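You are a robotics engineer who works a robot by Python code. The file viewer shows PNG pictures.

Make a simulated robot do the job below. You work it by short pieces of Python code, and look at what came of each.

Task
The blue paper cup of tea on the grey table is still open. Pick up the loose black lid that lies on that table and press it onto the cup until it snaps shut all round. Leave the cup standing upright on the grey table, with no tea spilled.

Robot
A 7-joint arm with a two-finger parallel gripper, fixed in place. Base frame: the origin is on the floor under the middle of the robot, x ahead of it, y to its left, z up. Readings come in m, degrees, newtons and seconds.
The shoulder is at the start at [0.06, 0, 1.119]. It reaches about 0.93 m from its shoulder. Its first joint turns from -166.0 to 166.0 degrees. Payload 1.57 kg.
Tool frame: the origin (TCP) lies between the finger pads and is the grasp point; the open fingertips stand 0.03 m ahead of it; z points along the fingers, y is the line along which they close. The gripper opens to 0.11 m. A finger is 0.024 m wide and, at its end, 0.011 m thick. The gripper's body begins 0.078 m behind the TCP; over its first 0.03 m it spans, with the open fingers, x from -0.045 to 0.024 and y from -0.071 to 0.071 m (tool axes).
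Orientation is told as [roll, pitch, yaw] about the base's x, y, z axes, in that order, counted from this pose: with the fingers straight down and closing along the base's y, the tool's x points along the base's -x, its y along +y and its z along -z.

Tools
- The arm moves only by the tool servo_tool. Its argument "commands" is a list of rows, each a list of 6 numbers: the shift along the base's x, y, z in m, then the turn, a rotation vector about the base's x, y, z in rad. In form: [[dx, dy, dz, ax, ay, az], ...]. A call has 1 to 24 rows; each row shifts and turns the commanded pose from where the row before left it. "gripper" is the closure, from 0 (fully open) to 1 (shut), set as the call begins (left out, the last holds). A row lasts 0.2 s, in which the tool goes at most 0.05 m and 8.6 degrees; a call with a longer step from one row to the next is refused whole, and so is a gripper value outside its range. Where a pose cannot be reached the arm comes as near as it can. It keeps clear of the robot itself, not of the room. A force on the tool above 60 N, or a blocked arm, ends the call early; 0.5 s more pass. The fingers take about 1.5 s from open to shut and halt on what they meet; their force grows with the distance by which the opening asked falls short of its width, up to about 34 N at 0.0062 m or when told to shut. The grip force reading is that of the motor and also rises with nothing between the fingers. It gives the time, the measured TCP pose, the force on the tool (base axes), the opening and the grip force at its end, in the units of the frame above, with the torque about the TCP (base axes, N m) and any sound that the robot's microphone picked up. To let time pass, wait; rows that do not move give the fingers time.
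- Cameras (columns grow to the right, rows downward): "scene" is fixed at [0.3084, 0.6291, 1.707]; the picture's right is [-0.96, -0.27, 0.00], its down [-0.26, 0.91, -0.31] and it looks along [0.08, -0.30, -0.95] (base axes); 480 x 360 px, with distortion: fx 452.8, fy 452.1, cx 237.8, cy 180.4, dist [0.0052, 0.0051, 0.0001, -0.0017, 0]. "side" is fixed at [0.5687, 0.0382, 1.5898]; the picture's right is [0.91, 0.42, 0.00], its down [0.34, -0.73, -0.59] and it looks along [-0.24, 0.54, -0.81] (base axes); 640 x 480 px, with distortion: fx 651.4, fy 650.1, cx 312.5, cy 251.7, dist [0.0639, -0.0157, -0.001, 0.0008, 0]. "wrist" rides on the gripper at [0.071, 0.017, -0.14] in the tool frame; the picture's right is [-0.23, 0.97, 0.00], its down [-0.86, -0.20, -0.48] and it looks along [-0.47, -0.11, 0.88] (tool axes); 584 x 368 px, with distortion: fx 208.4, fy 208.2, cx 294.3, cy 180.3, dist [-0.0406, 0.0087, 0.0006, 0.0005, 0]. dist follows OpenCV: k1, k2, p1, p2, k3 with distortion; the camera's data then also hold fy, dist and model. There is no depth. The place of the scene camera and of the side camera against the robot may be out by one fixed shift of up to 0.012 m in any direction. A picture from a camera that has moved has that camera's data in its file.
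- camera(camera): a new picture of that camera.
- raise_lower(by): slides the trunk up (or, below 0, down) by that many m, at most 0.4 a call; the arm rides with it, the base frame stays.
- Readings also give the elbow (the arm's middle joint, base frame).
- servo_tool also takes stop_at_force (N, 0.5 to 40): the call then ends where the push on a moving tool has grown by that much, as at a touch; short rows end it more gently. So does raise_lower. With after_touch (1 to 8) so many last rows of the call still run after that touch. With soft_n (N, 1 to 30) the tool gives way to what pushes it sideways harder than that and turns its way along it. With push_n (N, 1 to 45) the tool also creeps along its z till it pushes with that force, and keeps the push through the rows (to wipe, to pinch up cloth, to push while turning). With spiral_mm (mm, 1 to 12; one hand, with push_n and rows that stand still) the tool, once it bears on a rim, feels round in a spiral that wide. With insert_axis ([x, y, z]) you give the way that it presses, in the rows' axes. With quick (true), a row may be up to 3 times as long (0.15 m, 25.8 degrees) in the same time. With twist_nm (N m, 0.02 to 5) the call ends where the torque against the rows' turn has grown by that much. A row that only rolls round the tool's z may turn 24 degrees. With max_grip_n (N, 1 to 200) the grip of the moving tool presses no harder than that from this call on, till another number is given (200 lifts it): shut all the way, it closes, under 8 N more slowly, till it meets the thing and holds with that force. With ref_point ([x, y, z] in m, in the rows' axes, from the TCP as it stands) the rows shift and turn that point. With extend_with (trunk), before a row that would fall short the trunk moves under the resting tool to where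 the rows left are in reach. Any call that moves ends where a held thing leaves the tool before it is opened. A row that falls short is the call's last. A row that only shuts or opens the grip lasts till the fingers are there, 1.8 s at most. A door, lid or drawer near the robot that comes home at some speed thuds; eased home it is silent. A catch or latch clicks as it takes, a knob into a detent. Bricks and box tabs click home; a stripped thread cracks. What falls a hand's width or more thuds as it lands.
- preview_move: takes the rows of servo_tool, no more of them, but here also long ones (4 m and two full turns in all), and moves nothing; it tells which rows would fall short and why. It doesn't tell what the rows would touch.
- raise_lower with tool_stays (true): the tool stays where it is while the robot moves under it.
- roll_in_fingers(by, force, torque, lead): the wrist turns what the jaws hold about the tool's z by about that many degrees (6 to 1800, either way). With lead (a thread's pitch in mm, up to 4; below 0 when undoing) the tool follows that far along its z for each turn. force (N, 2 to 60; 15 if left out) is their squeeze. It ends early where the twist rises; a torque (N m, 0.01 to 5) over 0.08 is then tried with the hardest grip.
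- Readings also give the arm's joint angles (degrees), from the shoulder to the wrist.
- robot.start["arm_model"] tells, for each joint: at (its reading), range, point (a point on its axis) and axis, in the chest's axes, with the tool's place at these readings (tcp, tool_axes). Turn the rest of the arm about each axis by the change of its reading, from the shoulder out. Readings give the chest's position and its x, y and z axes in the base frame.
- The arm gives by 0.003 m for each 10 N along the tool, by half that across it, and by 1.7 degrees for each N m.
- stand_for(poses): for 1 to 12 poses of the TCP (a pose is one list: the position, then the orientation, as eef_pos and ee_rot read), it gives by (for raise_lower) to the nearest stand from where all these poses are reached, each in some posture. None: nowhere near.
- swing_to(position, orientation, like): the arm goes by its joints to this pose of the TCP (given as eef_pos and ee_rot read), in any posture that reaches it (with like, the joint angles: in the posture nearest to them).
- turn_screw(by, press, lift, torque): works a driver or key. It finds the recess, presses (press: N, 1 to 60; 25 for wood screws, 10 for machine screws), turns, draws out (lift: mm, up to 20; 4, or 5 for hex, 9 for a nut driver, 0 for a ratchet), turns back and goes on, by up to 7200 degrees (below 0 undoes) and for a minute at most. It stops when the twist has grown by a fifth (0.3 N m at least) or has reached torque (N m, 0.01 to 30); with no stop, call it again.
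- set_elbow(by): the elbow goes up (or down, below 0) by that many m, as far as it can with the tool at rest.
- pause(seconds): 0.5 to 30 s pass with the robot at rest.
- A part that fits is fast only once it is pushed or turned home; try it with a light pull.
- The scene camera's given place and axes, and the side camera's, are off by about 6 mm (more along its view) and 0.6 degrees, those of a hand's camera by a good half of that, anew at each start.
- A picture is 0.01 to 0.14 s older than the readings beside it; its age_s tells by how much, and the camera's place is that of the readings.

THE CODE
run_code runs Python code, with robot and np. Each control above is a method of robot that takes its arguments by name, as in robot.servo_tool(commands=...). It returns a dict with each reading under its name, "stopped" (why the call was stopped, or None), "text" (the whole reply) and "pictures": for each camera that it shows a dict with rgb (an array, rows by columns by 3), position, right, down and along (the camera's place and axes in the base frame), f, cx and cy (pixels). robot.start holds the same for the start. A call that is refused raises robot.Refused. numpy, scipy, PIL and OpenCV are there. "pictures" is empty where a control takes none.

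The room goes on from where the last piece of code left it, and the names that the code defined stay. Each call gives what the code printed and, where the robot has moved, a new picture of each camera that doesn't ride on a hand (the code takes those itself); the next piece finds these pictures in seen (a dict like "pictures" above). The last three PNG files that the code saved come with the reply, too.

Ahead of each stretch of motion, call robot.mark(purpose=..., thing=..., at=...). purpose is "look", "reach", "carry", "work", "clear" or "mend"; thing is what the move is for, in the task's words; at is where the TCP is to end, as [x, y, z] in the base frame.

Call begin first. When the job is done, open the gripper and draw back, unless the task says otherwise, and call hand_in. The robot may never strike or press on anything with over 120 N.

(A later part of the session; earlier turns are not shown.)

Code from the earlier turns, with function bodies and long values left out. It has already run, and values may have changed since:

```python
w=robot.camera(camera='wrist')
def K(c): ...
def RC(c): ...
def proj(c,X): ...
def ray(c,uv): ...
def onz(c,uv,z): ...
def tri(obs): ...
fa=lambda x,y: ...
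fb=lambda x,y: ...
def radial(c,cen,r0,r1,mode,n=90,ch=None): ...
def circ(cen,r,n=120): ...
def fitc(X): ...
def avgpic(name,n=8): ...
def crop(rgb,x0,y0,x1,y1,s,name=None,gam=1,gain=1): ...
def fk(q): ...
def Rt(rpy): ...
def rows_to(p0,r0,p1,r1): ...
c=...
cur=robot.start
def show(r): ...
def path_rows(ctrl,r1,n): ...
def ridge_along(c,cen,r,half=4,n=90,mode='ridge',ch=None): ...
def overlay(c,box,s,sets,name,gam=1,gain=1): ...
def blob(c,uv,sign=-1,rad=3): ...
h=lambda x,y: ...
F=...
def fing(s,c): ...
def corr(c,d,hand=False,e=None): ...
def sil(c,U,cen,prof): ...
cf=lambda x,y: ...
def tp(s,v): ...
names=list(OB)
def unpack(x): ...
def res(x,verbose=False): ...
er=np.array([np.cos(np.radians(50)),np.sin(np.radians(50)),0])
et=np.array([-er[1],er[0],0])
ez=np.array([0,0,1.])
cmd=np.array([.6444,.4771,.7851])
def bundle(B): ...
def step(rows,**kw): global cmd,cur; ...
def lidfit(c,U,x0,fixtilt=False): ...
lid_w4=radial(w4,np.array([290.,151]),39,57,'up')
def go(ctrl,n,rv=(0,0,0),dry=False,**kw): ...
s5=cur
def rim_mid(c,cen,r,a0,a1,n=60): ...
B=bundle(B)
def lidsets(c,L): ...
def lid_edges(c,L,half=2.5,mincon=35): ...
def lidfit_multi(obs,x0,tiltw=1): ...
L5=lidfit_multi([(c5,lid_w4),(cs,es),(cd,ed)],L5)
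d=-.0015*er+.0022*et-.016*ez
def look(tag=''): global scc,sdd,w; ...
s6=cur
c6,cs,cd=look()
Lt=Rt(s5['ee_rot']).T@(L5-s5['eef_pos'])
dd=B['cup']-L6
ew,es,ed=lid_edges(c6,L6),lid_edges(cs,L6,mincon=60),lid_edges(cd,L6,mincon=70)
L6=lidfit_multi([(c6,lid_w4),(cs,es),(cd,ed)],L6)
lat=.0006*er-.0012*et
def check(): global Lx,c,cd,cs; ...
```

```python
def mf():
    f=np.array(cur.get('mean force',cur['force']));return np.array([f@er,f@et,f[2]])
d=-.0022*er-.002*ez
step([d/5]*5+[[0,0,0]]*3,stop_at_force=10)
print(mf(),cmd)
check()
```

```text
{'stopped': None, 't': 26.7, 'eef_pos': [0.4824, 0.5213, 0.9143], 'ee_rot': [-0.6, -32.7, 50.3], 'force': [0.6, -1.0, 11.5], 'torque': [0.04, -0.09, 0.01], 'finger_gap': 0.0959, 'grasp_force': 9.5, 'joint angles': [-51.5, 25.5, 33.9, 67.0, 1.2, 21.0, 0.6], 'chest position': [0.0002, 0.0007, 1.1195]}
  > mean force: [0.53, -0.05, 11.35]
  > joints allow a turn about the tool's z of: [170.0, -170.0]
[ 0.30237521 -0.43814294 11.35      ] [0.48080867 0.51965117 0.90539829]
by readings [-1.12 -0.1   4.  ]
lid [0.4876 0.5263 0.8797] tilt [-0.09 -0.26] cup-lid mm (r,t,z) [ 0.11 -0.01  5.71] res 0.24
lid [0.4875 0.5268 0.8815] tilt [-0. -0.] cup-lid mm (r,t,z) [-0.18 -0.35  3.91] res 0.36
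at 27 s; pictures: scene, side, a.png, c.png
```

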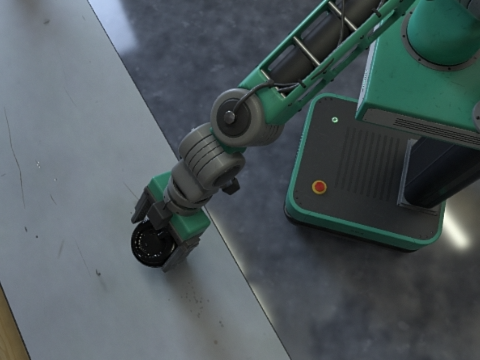

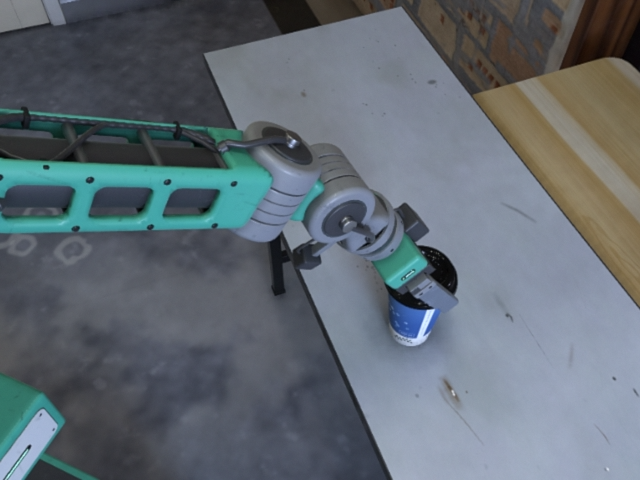

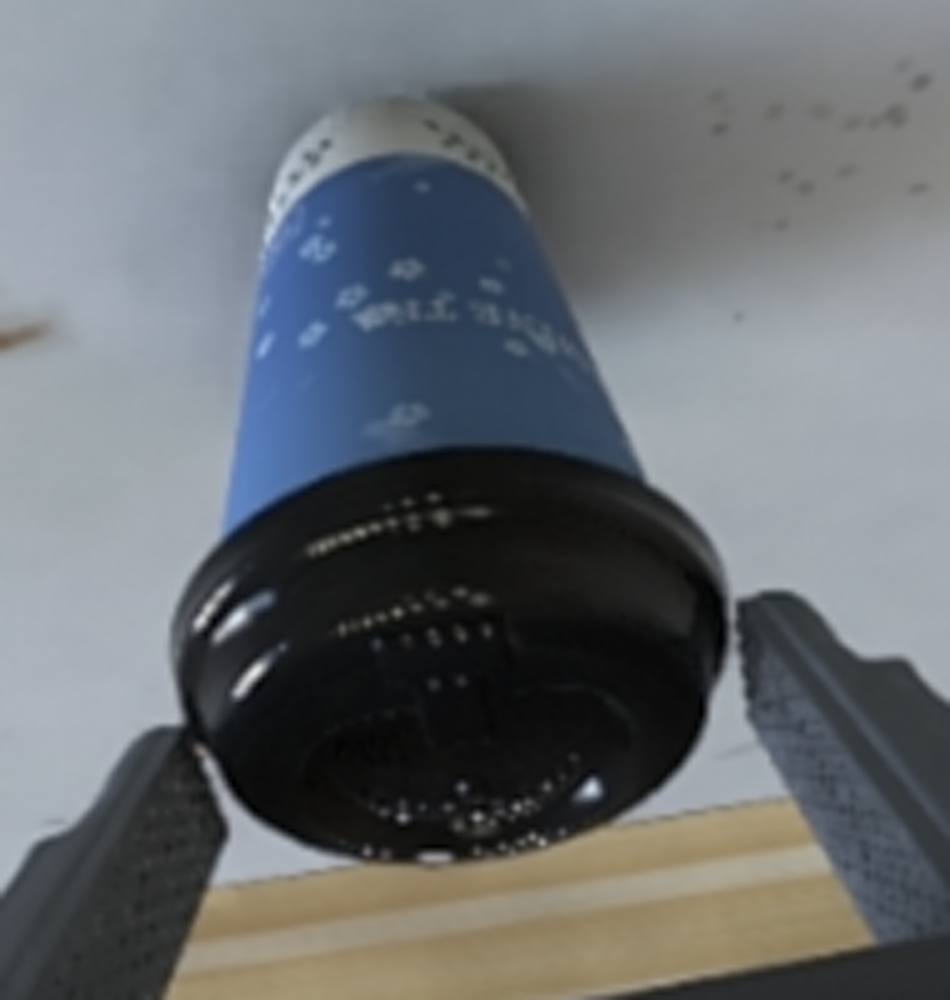

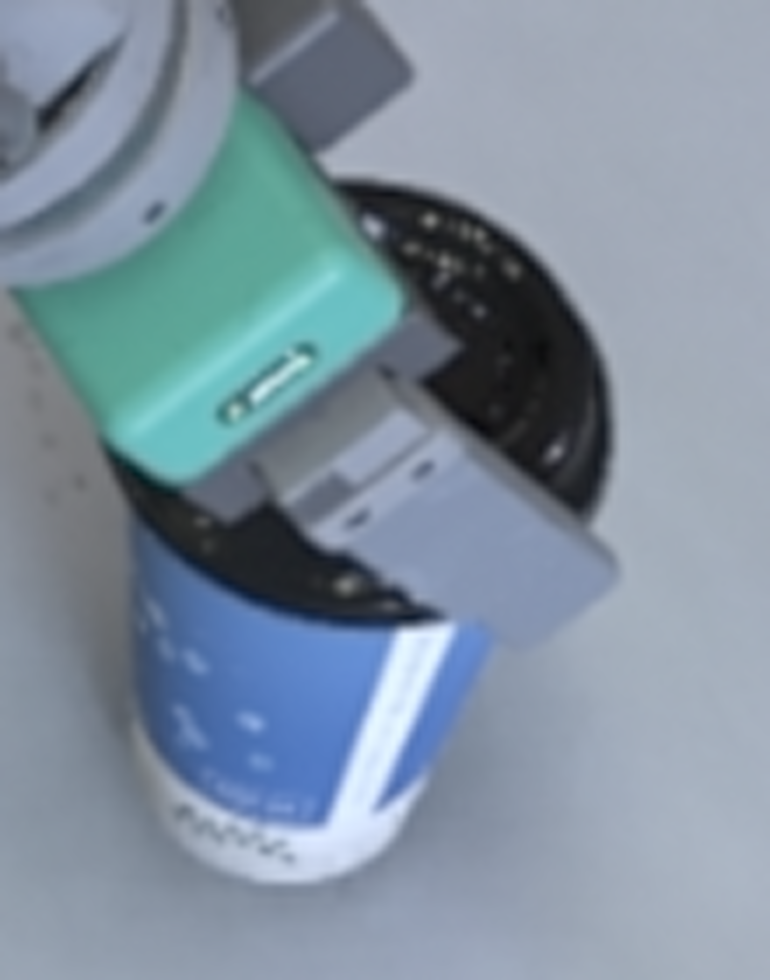

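```python
pd=-ez-.25*er
step([pd*.0006]*11+[[0,0,0]]*3,stop_at_force=14,max_grip_n=15)
print(mf(),cmd)
check()
```

```text
{'stopped': None, 't': 29.8, 'eef_pos': [0.4822, 0.5202, 0.9123], 'ee_rot': [-0.5, -33.2, 50.3], 'force': [1.4, 1.4, 17.7], 'torque': [0.14, -0.08, 0.09], 'finger_gap': 0.0958, 'grasp_force': 13.4, 'joint angles': [-51.5, 25.3, 34.3, 67.4, 1.2, 19.9, 0.6], 'chest position': [-0.0007, 0.0001, 1.1197]}
  > mean force: [1.02, 2.19, 17.45]
  > joints allow a turn about the tool's z of: [170.0, -170.0]
  > heard: snap
[ 2.33328069  0.62633953 17.45      ] [0.47974807 0.5183872  0.89879829]
by readings [-0.44  0.39  5.93]
lid [0.4883 0.5265 0.8792] tilt [ 0.05 -0.19] cup-lid mm (r,t,z) [-0.44  0.44  6.2 ] res 0.26
lid [0.4872 0.5268 0.8804] tilt [-0. -0.] cup-lid mm (r,t,z) [-0.06 -0.59  4.98] res 0.26
at 30 s; pictures: scene, side, a.png, c.png
```

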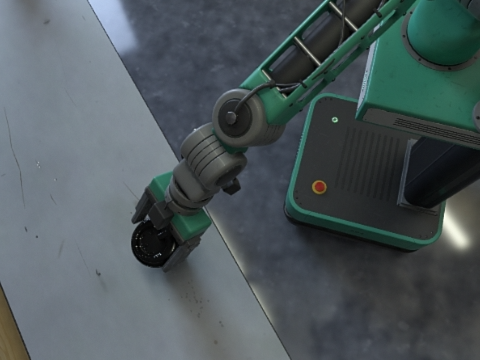

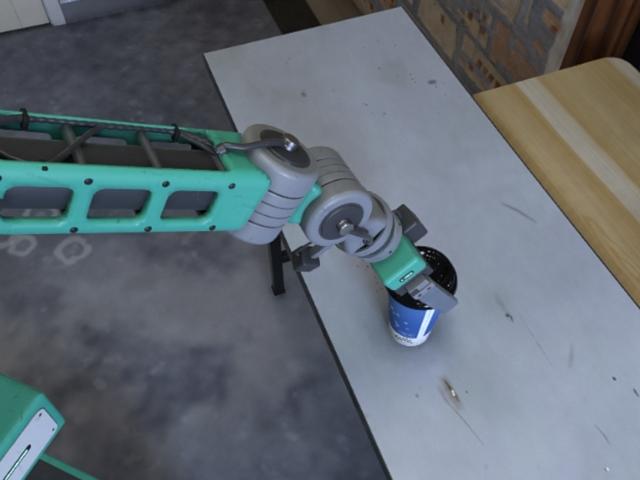

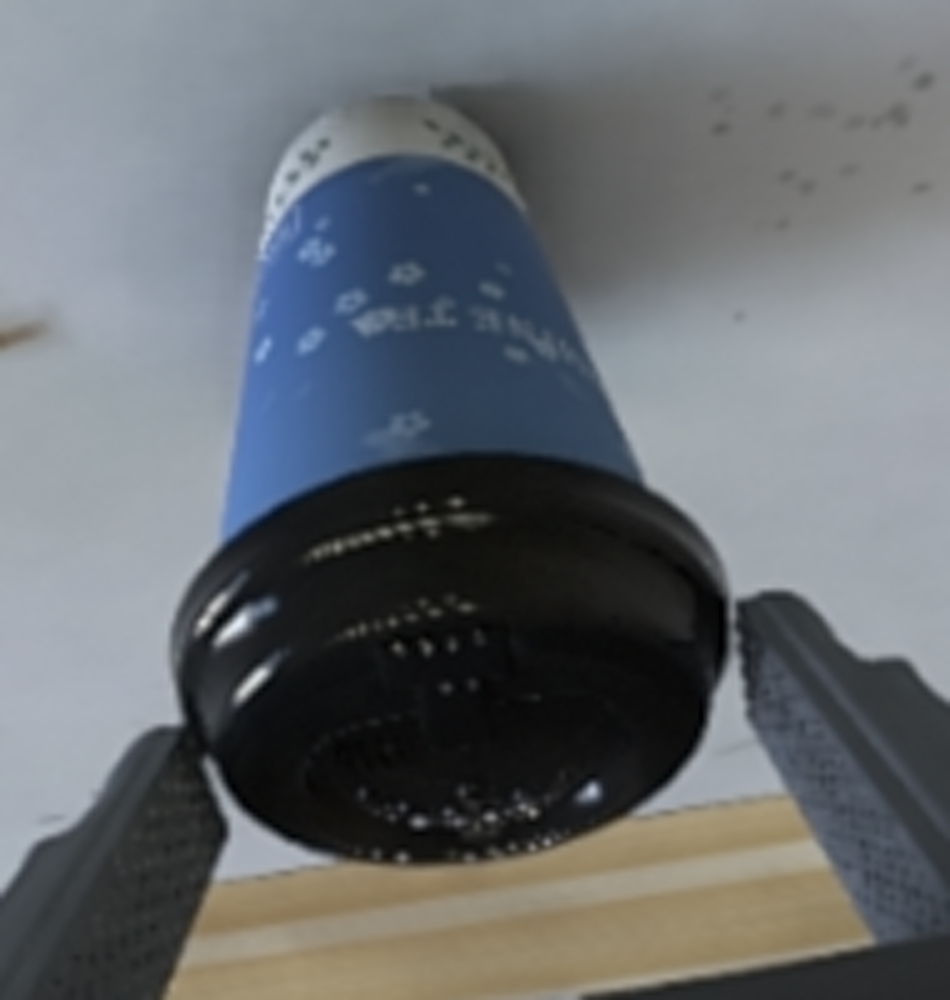

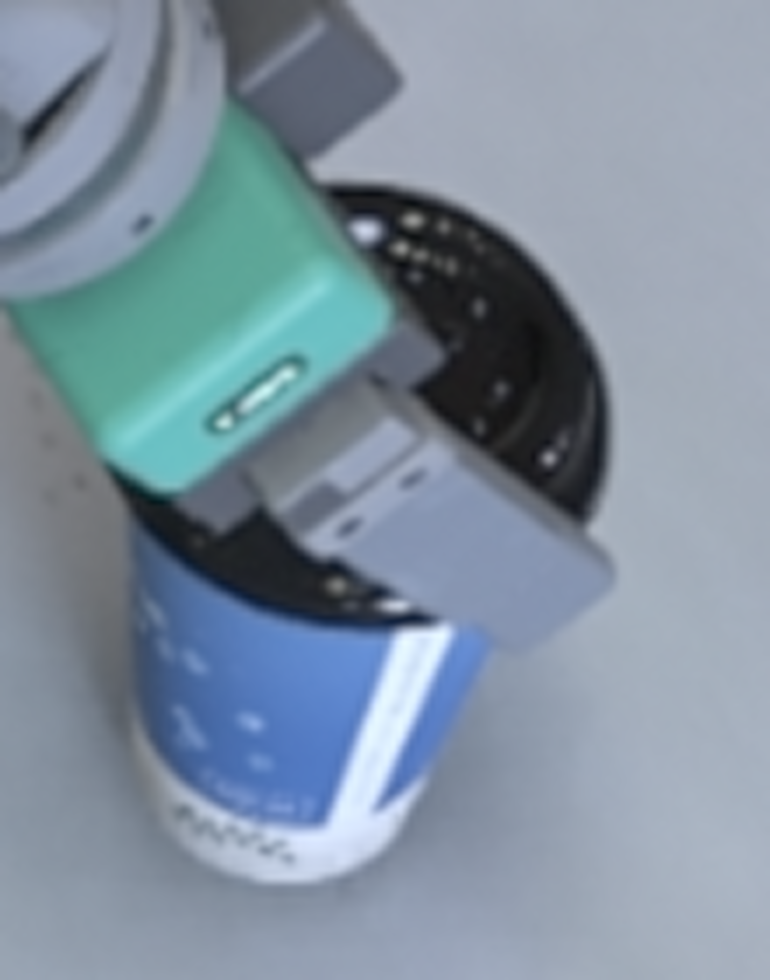

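```python
s9=cur;c9,cd9,cs9=c,cd,cs
d=-.0035*ez+.0006*er+.0003*et
step([d/5]*5+[[0,0,0]]*3,stop_at_force=8)
print(mf(),cmd)
check()
```

```text
{'stopped': None, 't': 31.6, 'eef_pos': [0.4815, 0.5209, 0.9096], 'ee_rot': [-0.5, -33.2, 50.2], 'force': [0.3, 0.0, 19.9], 'torque': [0.1, -0.13, 0.15], 'finger_gap': 0.0959, 'grasp_force': 13.8, 'joint angles': [-51.6, 25.6, 34.4, 67.3, 1.2, 19.4, 0.7], 'chest position': [-0.0008, -0.0001, 1.1197]}
  > mean force: [0.81, -0.38, 19.67]
  > joints allow a turn about the tool's z of: [170.0, -170.0]
[ 0.22956108 -0.86475529 19.67      ] [0.47990393 0.51903966 0.89529829]
by readings [-0.52 -0.58  8.63]
lid [0.4872 0.5267 0.878 ] tilt [-0.23 -0.09] cup-lid mm (r,t,z) [ 0.09 -0.54  7.44] res 0.31
lid [0.4873 0.5269 0.8803] tilt [-0.  0.] cup-lid mm (r,t,z) [-0.16 -0.64  5.06] res 0.3
at 32 s; pictures: scene, side, a.png, c.png
```

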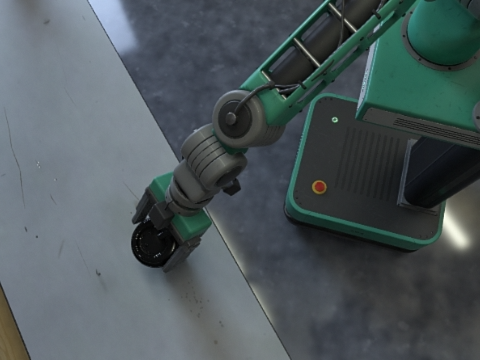

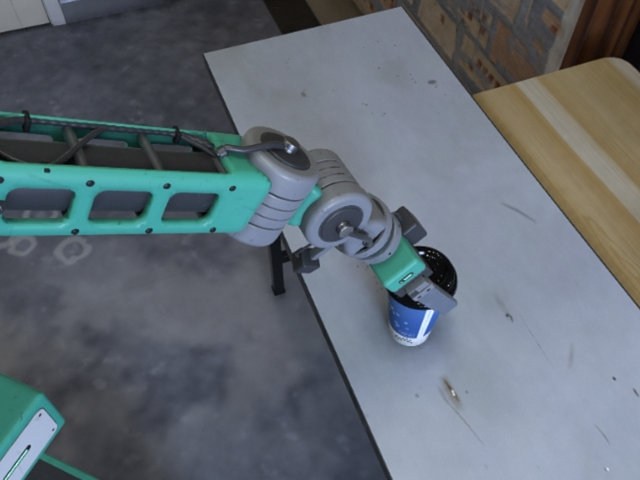

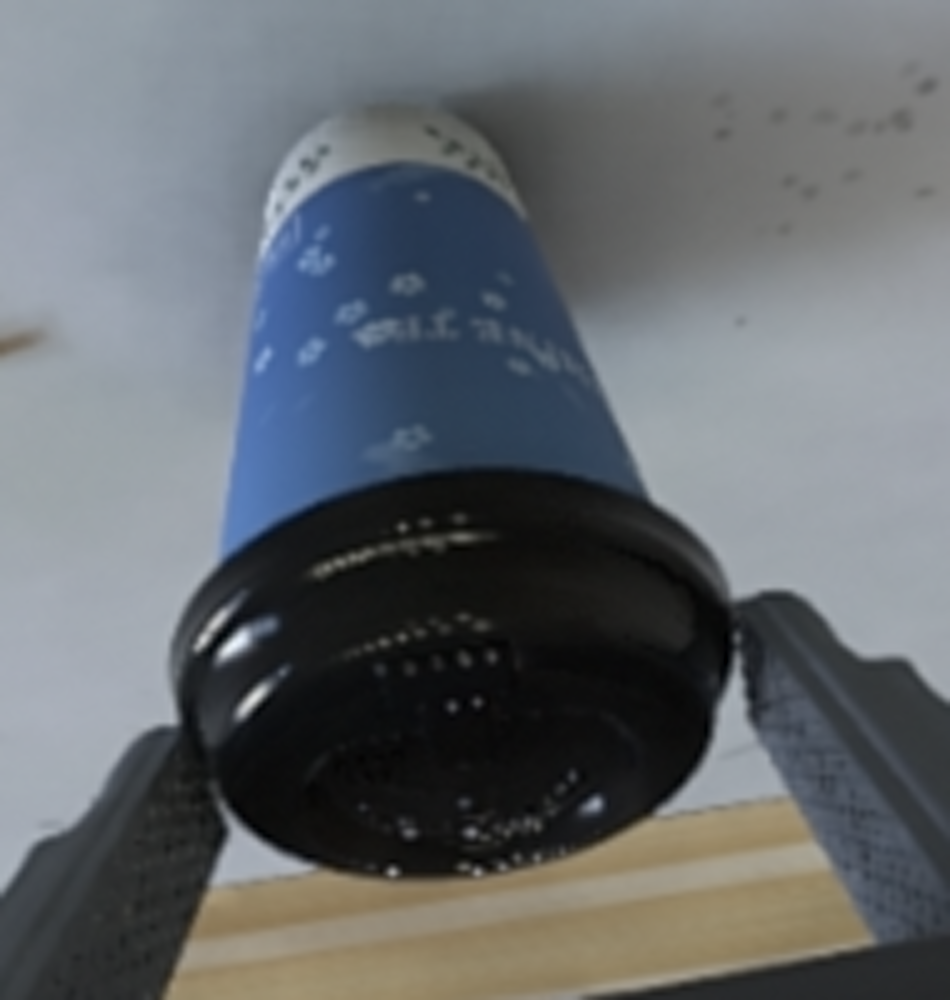

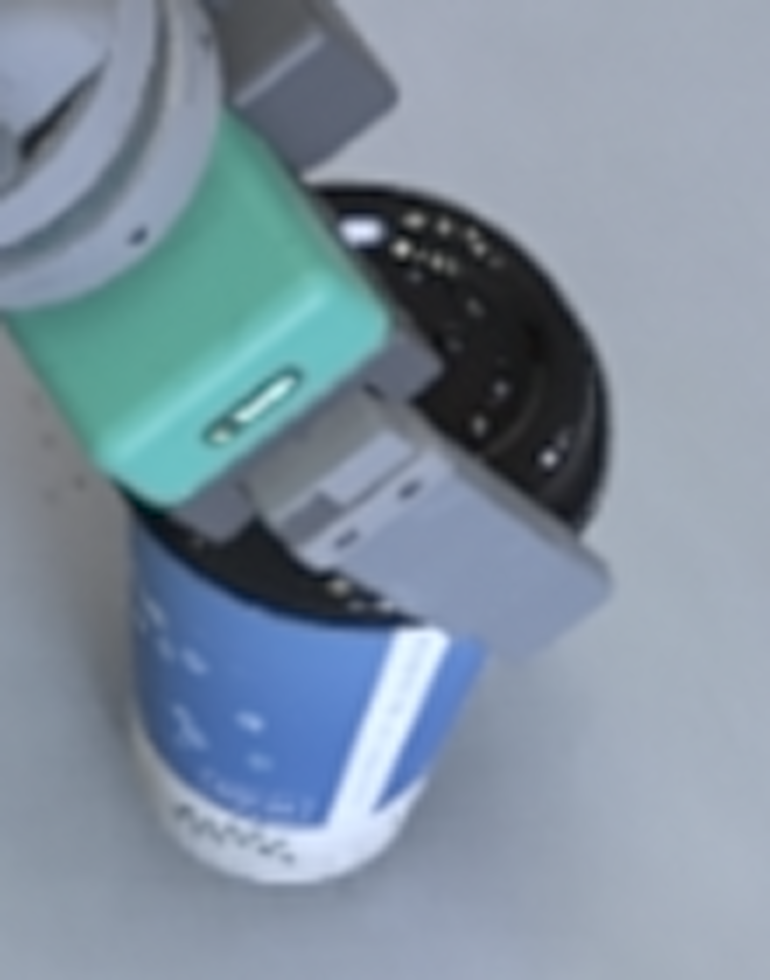

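```python
tgt=np.array([.4817,.5212,.9100])
robot.mark(purpose='work',thing='black lid',at=(tgt+.002*ez).tolist())
step([(tgt-cmd)/8]*8+[[0,0,0]]*3)
f=mf();print(f,cmd)
dz=float(np.clip((f[2]+2.2)/1400,0,.004))
d=dz*ez+np.clip(f[0]/1800,-.001,.001)*er+np.clip(f[1]/1800,-.001,.001)*et
if dz>.0003:
    step([d/4]*4+[[0,0,0]]*4);print(mf(),cmd)
check()
```

```text
{'stopped': None, 't': 33.9, 'eef_pos': [0.4815, 0.5211, 0.9095], 'ee_rot': [-0.4, -31.9, 50.0], 'force': [0.1, -0.3, -1.4], 'torque': [0.01, -0.04, -0.01], 'finger_gap': 0.096, 'grasp_force': 13.2, 'joint angles': [-51.7, 26.0, 33.9, 66.8, 1.4, 21.4, 0.9], 'chest position': [0.0, 0.0013, 1.1202]}
  > mean force: [0.51, 0.39, -1.13]
  > joints allow a turn about the tool's z of: [170.0, -170.0]
[ 0.62657901 -0.1399955  -1.13      ] [0.4817 0.5212 0.91  ]
{'stopped': None, 't': 35.6, 'eef_pos': [0.4835, 0.5219, 0.9095], 'ee_rot': [-0.3, -31.9, 49.9], 'force': [0.0, -0.4, -3.0], 'torque': [0.02, -0.01, -0.02], 'finger_gap': 0.096, 'grasp_force': 13.5, 'joint angles': [-51.6, 26.1, 33.8, 66.6, 1.4, 21.6, 0.9], 'chest position': [0.0, 0.0014, 1.1202]}
  > mean force: [0.01, -0.25, -4.01]
  > joints allow a turn about the tool's z of: [170.0, -170.0]
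[-0.18508323 -0.16835735 -4.01      ] [0.48198333 0.52141667 0.91076429]
by readings [-1.82  0.24  8.92]
lid [0.4872 0.5274 0.8794] tilt [-0.08  0.02] cup-lid mm (r,t,z) [-0.47 -0.97  6.04] res 0.27
lid [0.4873 0.5272 0.8809] tilt [-0. -0.] cup-lid mm (r,t,z) [-0.4  -0.79  4.48] res 0.34
at 36 s; pictures: scene, side, a.png, c.png
```

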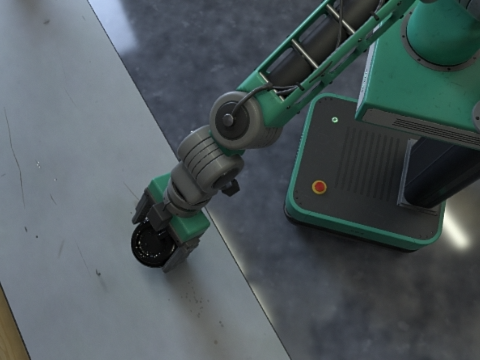

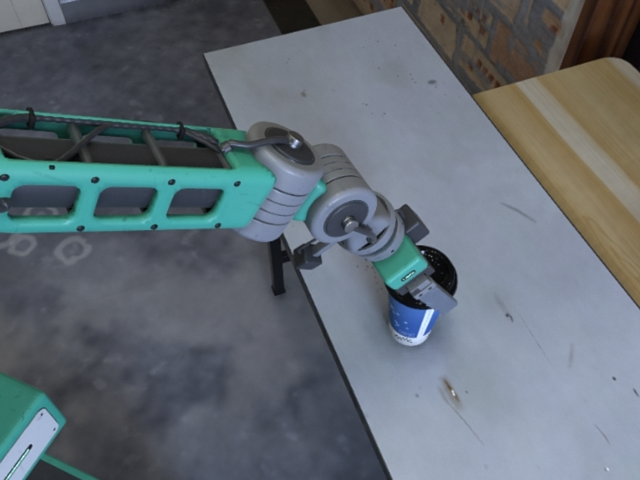

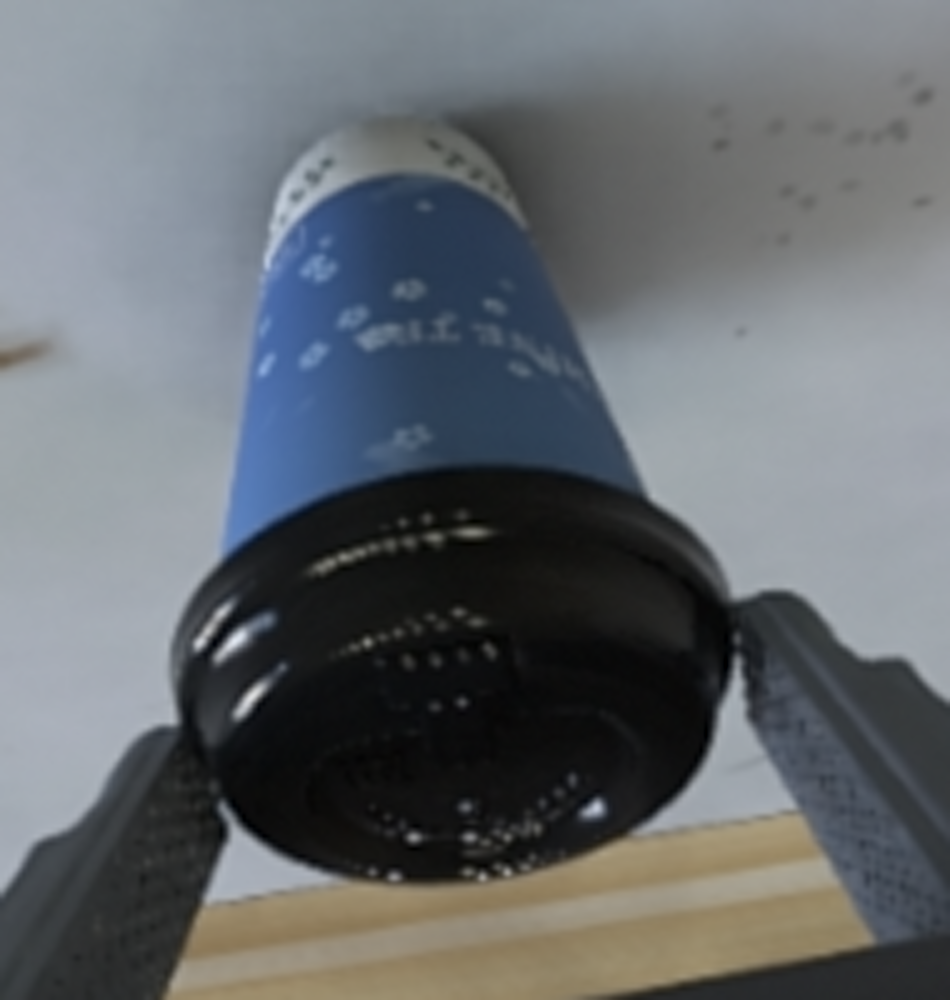

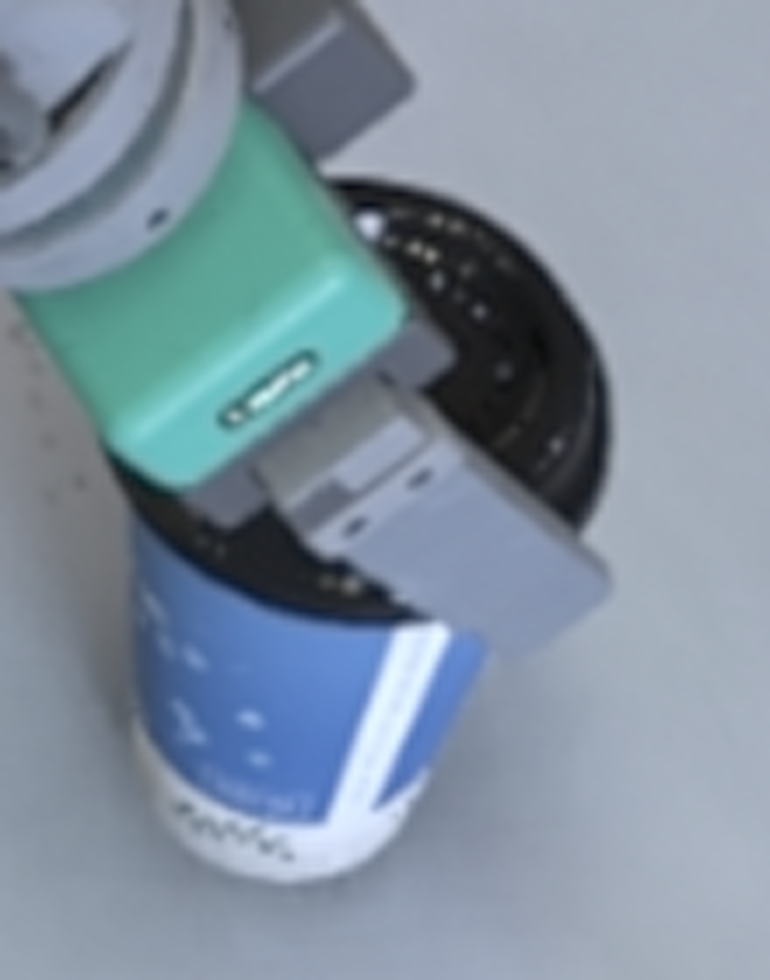

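```python
robot.mark(purpose='work',thing='black lid',at=(cmd-.0025*ez).tolist())
step([-.0025*ez/4]*4+[[0,0,0]]*3);f=mf();print(f)
assert f[2]>-2.5
end=cmd+.10*ez-.07*er
robot.mark(purpose='clear',thing='black lid',at=end.tolist())
step([[0,0,0]],gripper=0)
assert cur['finger_gap']>.106
go([cmd+.04*ez-.01*er,end],8)
c,cs,cd=look()
Lx=B['cup']-.005*ez
ew,es,ed=lid_edges(c,Lx,4),lid_edges(cs,Lx,mincon=50),lid_edges(cd,Lx,mincon=50)
lidfit_multi([(c,ew)],Lx);lidfit_multi([(cs,es),(cd,ed)],Lx);lidfit_multi([(c,ew),(cs,es),(cd,ed)],Lx)
overlay(c,(200,0,390,180),5,[],'a.png',.8);overlay(cs,(110,190,210,290),8,[],'b.png',.7)
overlay(cd,(370,220,480,360),7,[],'c.png',.7)
```

```text
{'stopped': None, 't': 37.1, 'eef_pos': [0.4825, 0.5217, 0.9099], 'ee_rot': [-0.4, -32.0, 49.9], 'force': [-0.4, 0.1, -2.5], 'torque': [-0.02, -0.02, 0.0], 'finger_gap': 0.096, 'grasp_force': 13.0, 'joint angles': [-51.6, 26.2, 33.8, 66.6, 1.4, 21.5, 0.9], 'chest position': [-0.0001, 0.0013, 1.1202]}
  > mean force: [-0.04, -0.28, -2.27]
  > joints allow a turn about the tool's z of: [170.0, -170.0]
[-0.24020395 -0.14933875 -2.27      ]
{'stopped': None, 't': 38.1, 'eef_pos': [0.4825, 0.522, 0.9099], 'ee_rot': [-0.4, -31.9, 49.9], 'force': [0.5, 0.5, -0.4], 'torque': [0.02, 0.03, -0.03], 'finger_gap': 0.1099, 'grasp_force': 0.1, 'joint angles': [-51.7, 26.3, 33.7, 66.5, 1.4, 21.5, 0.9], 'chest position': [-0.0002, 0.0012, 1.1202]}
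  > mean force: [0.04, -0.47, -0.51]
  > joints allow a turn about the tool's z of: [170.0, -170.0]
{'stopped': None, 't': 40.9, 'eef_pos': [0.4367, 0.4681, 1.0108], 'ee_rot': [-0.4, -31.9, 50.0], 'force': [0.2, -0.2, -0.2], 'torque': [-0.01, 0.0, -0.01], 'finger_gap': 0.1099, 'grasp_force': 0.1, 'joint angles': [-51.9, 3.8, 34.1, 83.2, 1.6, 26.9, 1.0], 'chest position': [-0.0002, 0.0012, 1.1202]}
  > joints allow a turn about the tool's z of: [170.0, -170.0]
lid [0.4881 0.5284 0.8794] tilt [-0.14  0.09] cup-lid mm (r,t,z) [-1.83 -0.91  5.98] res 0.41
lid [0.4874 0.5274 0.8807] tilt [-0.62 -0.33] cup-lid mm (r,t,z) [-0.59 -0.85  4.71] res 0.35
lid [0.4874 0.5275 0.8805] tilt [ 0.2  -0.48] cup-lid mm (r,t,z) [-0.67 -0.91  4.89] res 0.49
at 41 s; pictures: scene, side, a.png, b.png, c.png
```

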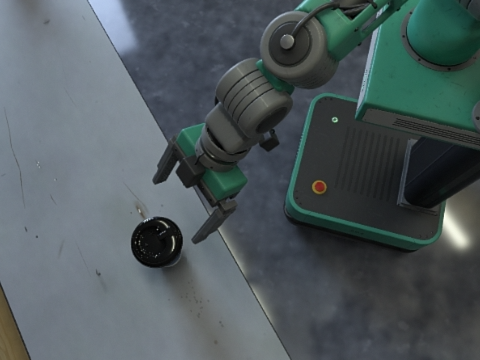

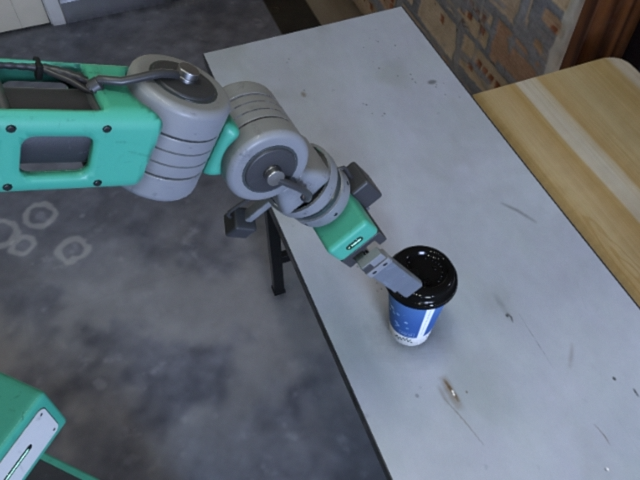

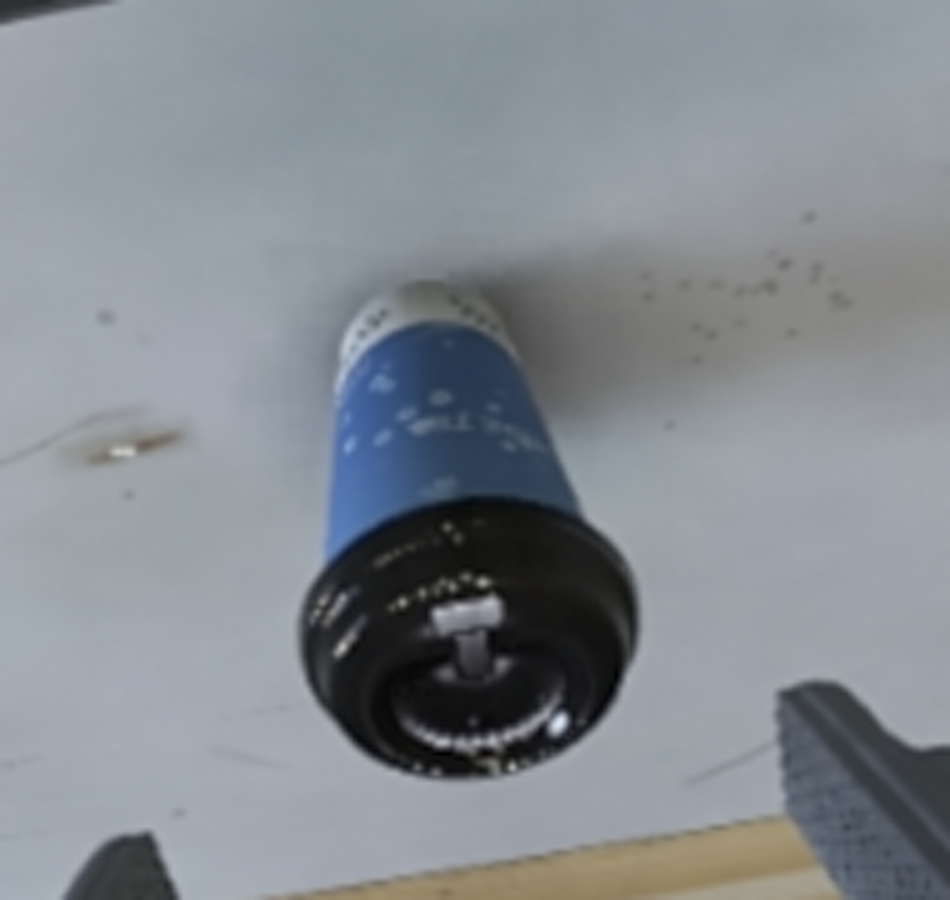

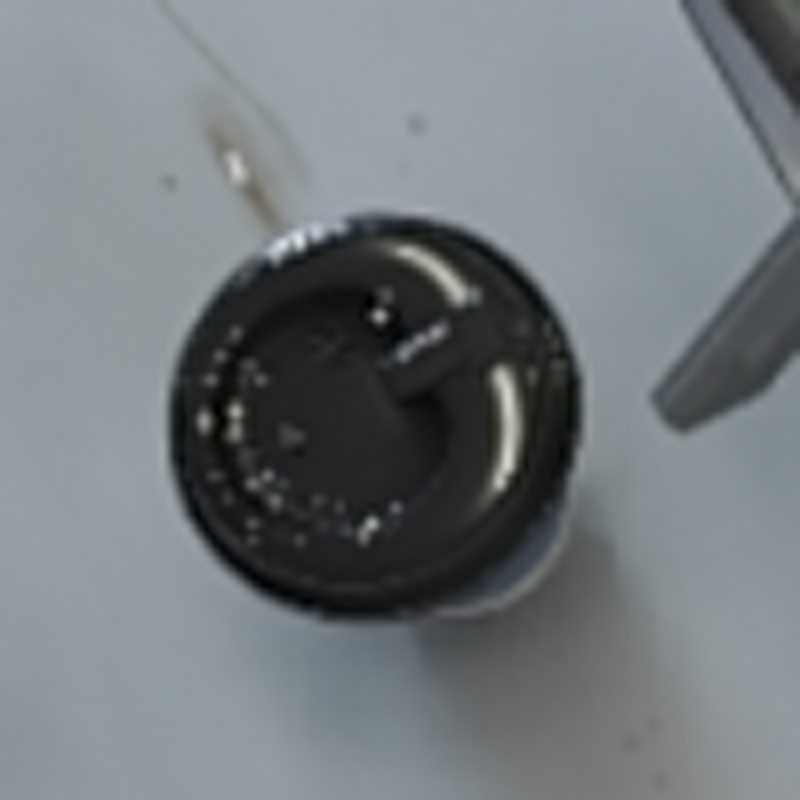

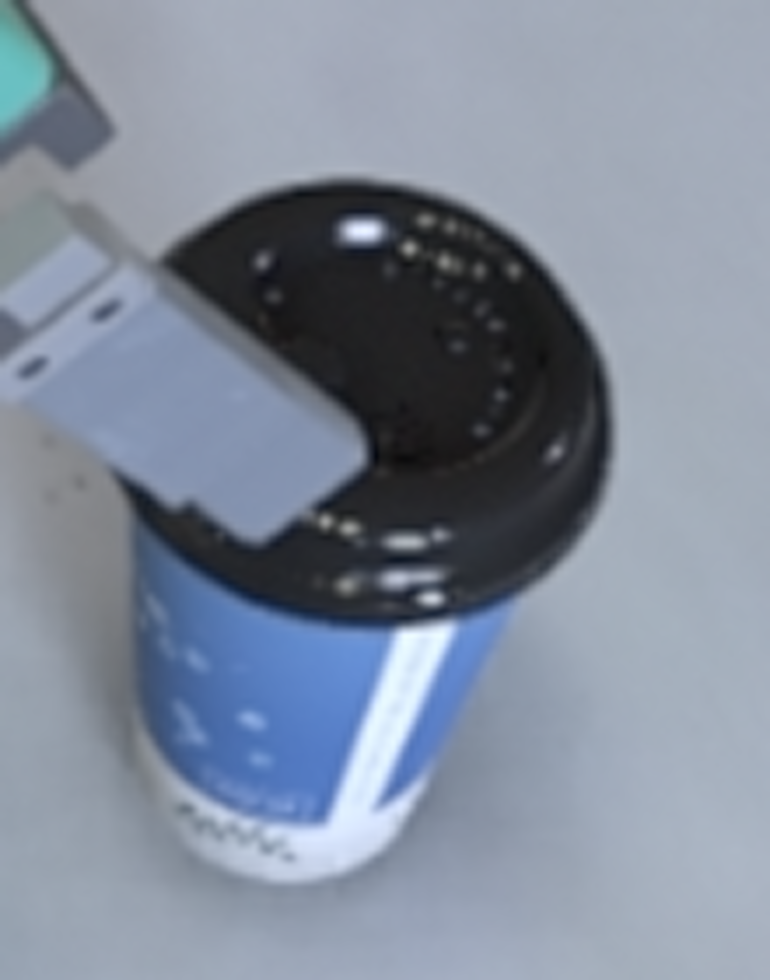

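Request:
hand_in()

```text
Handed in.
```

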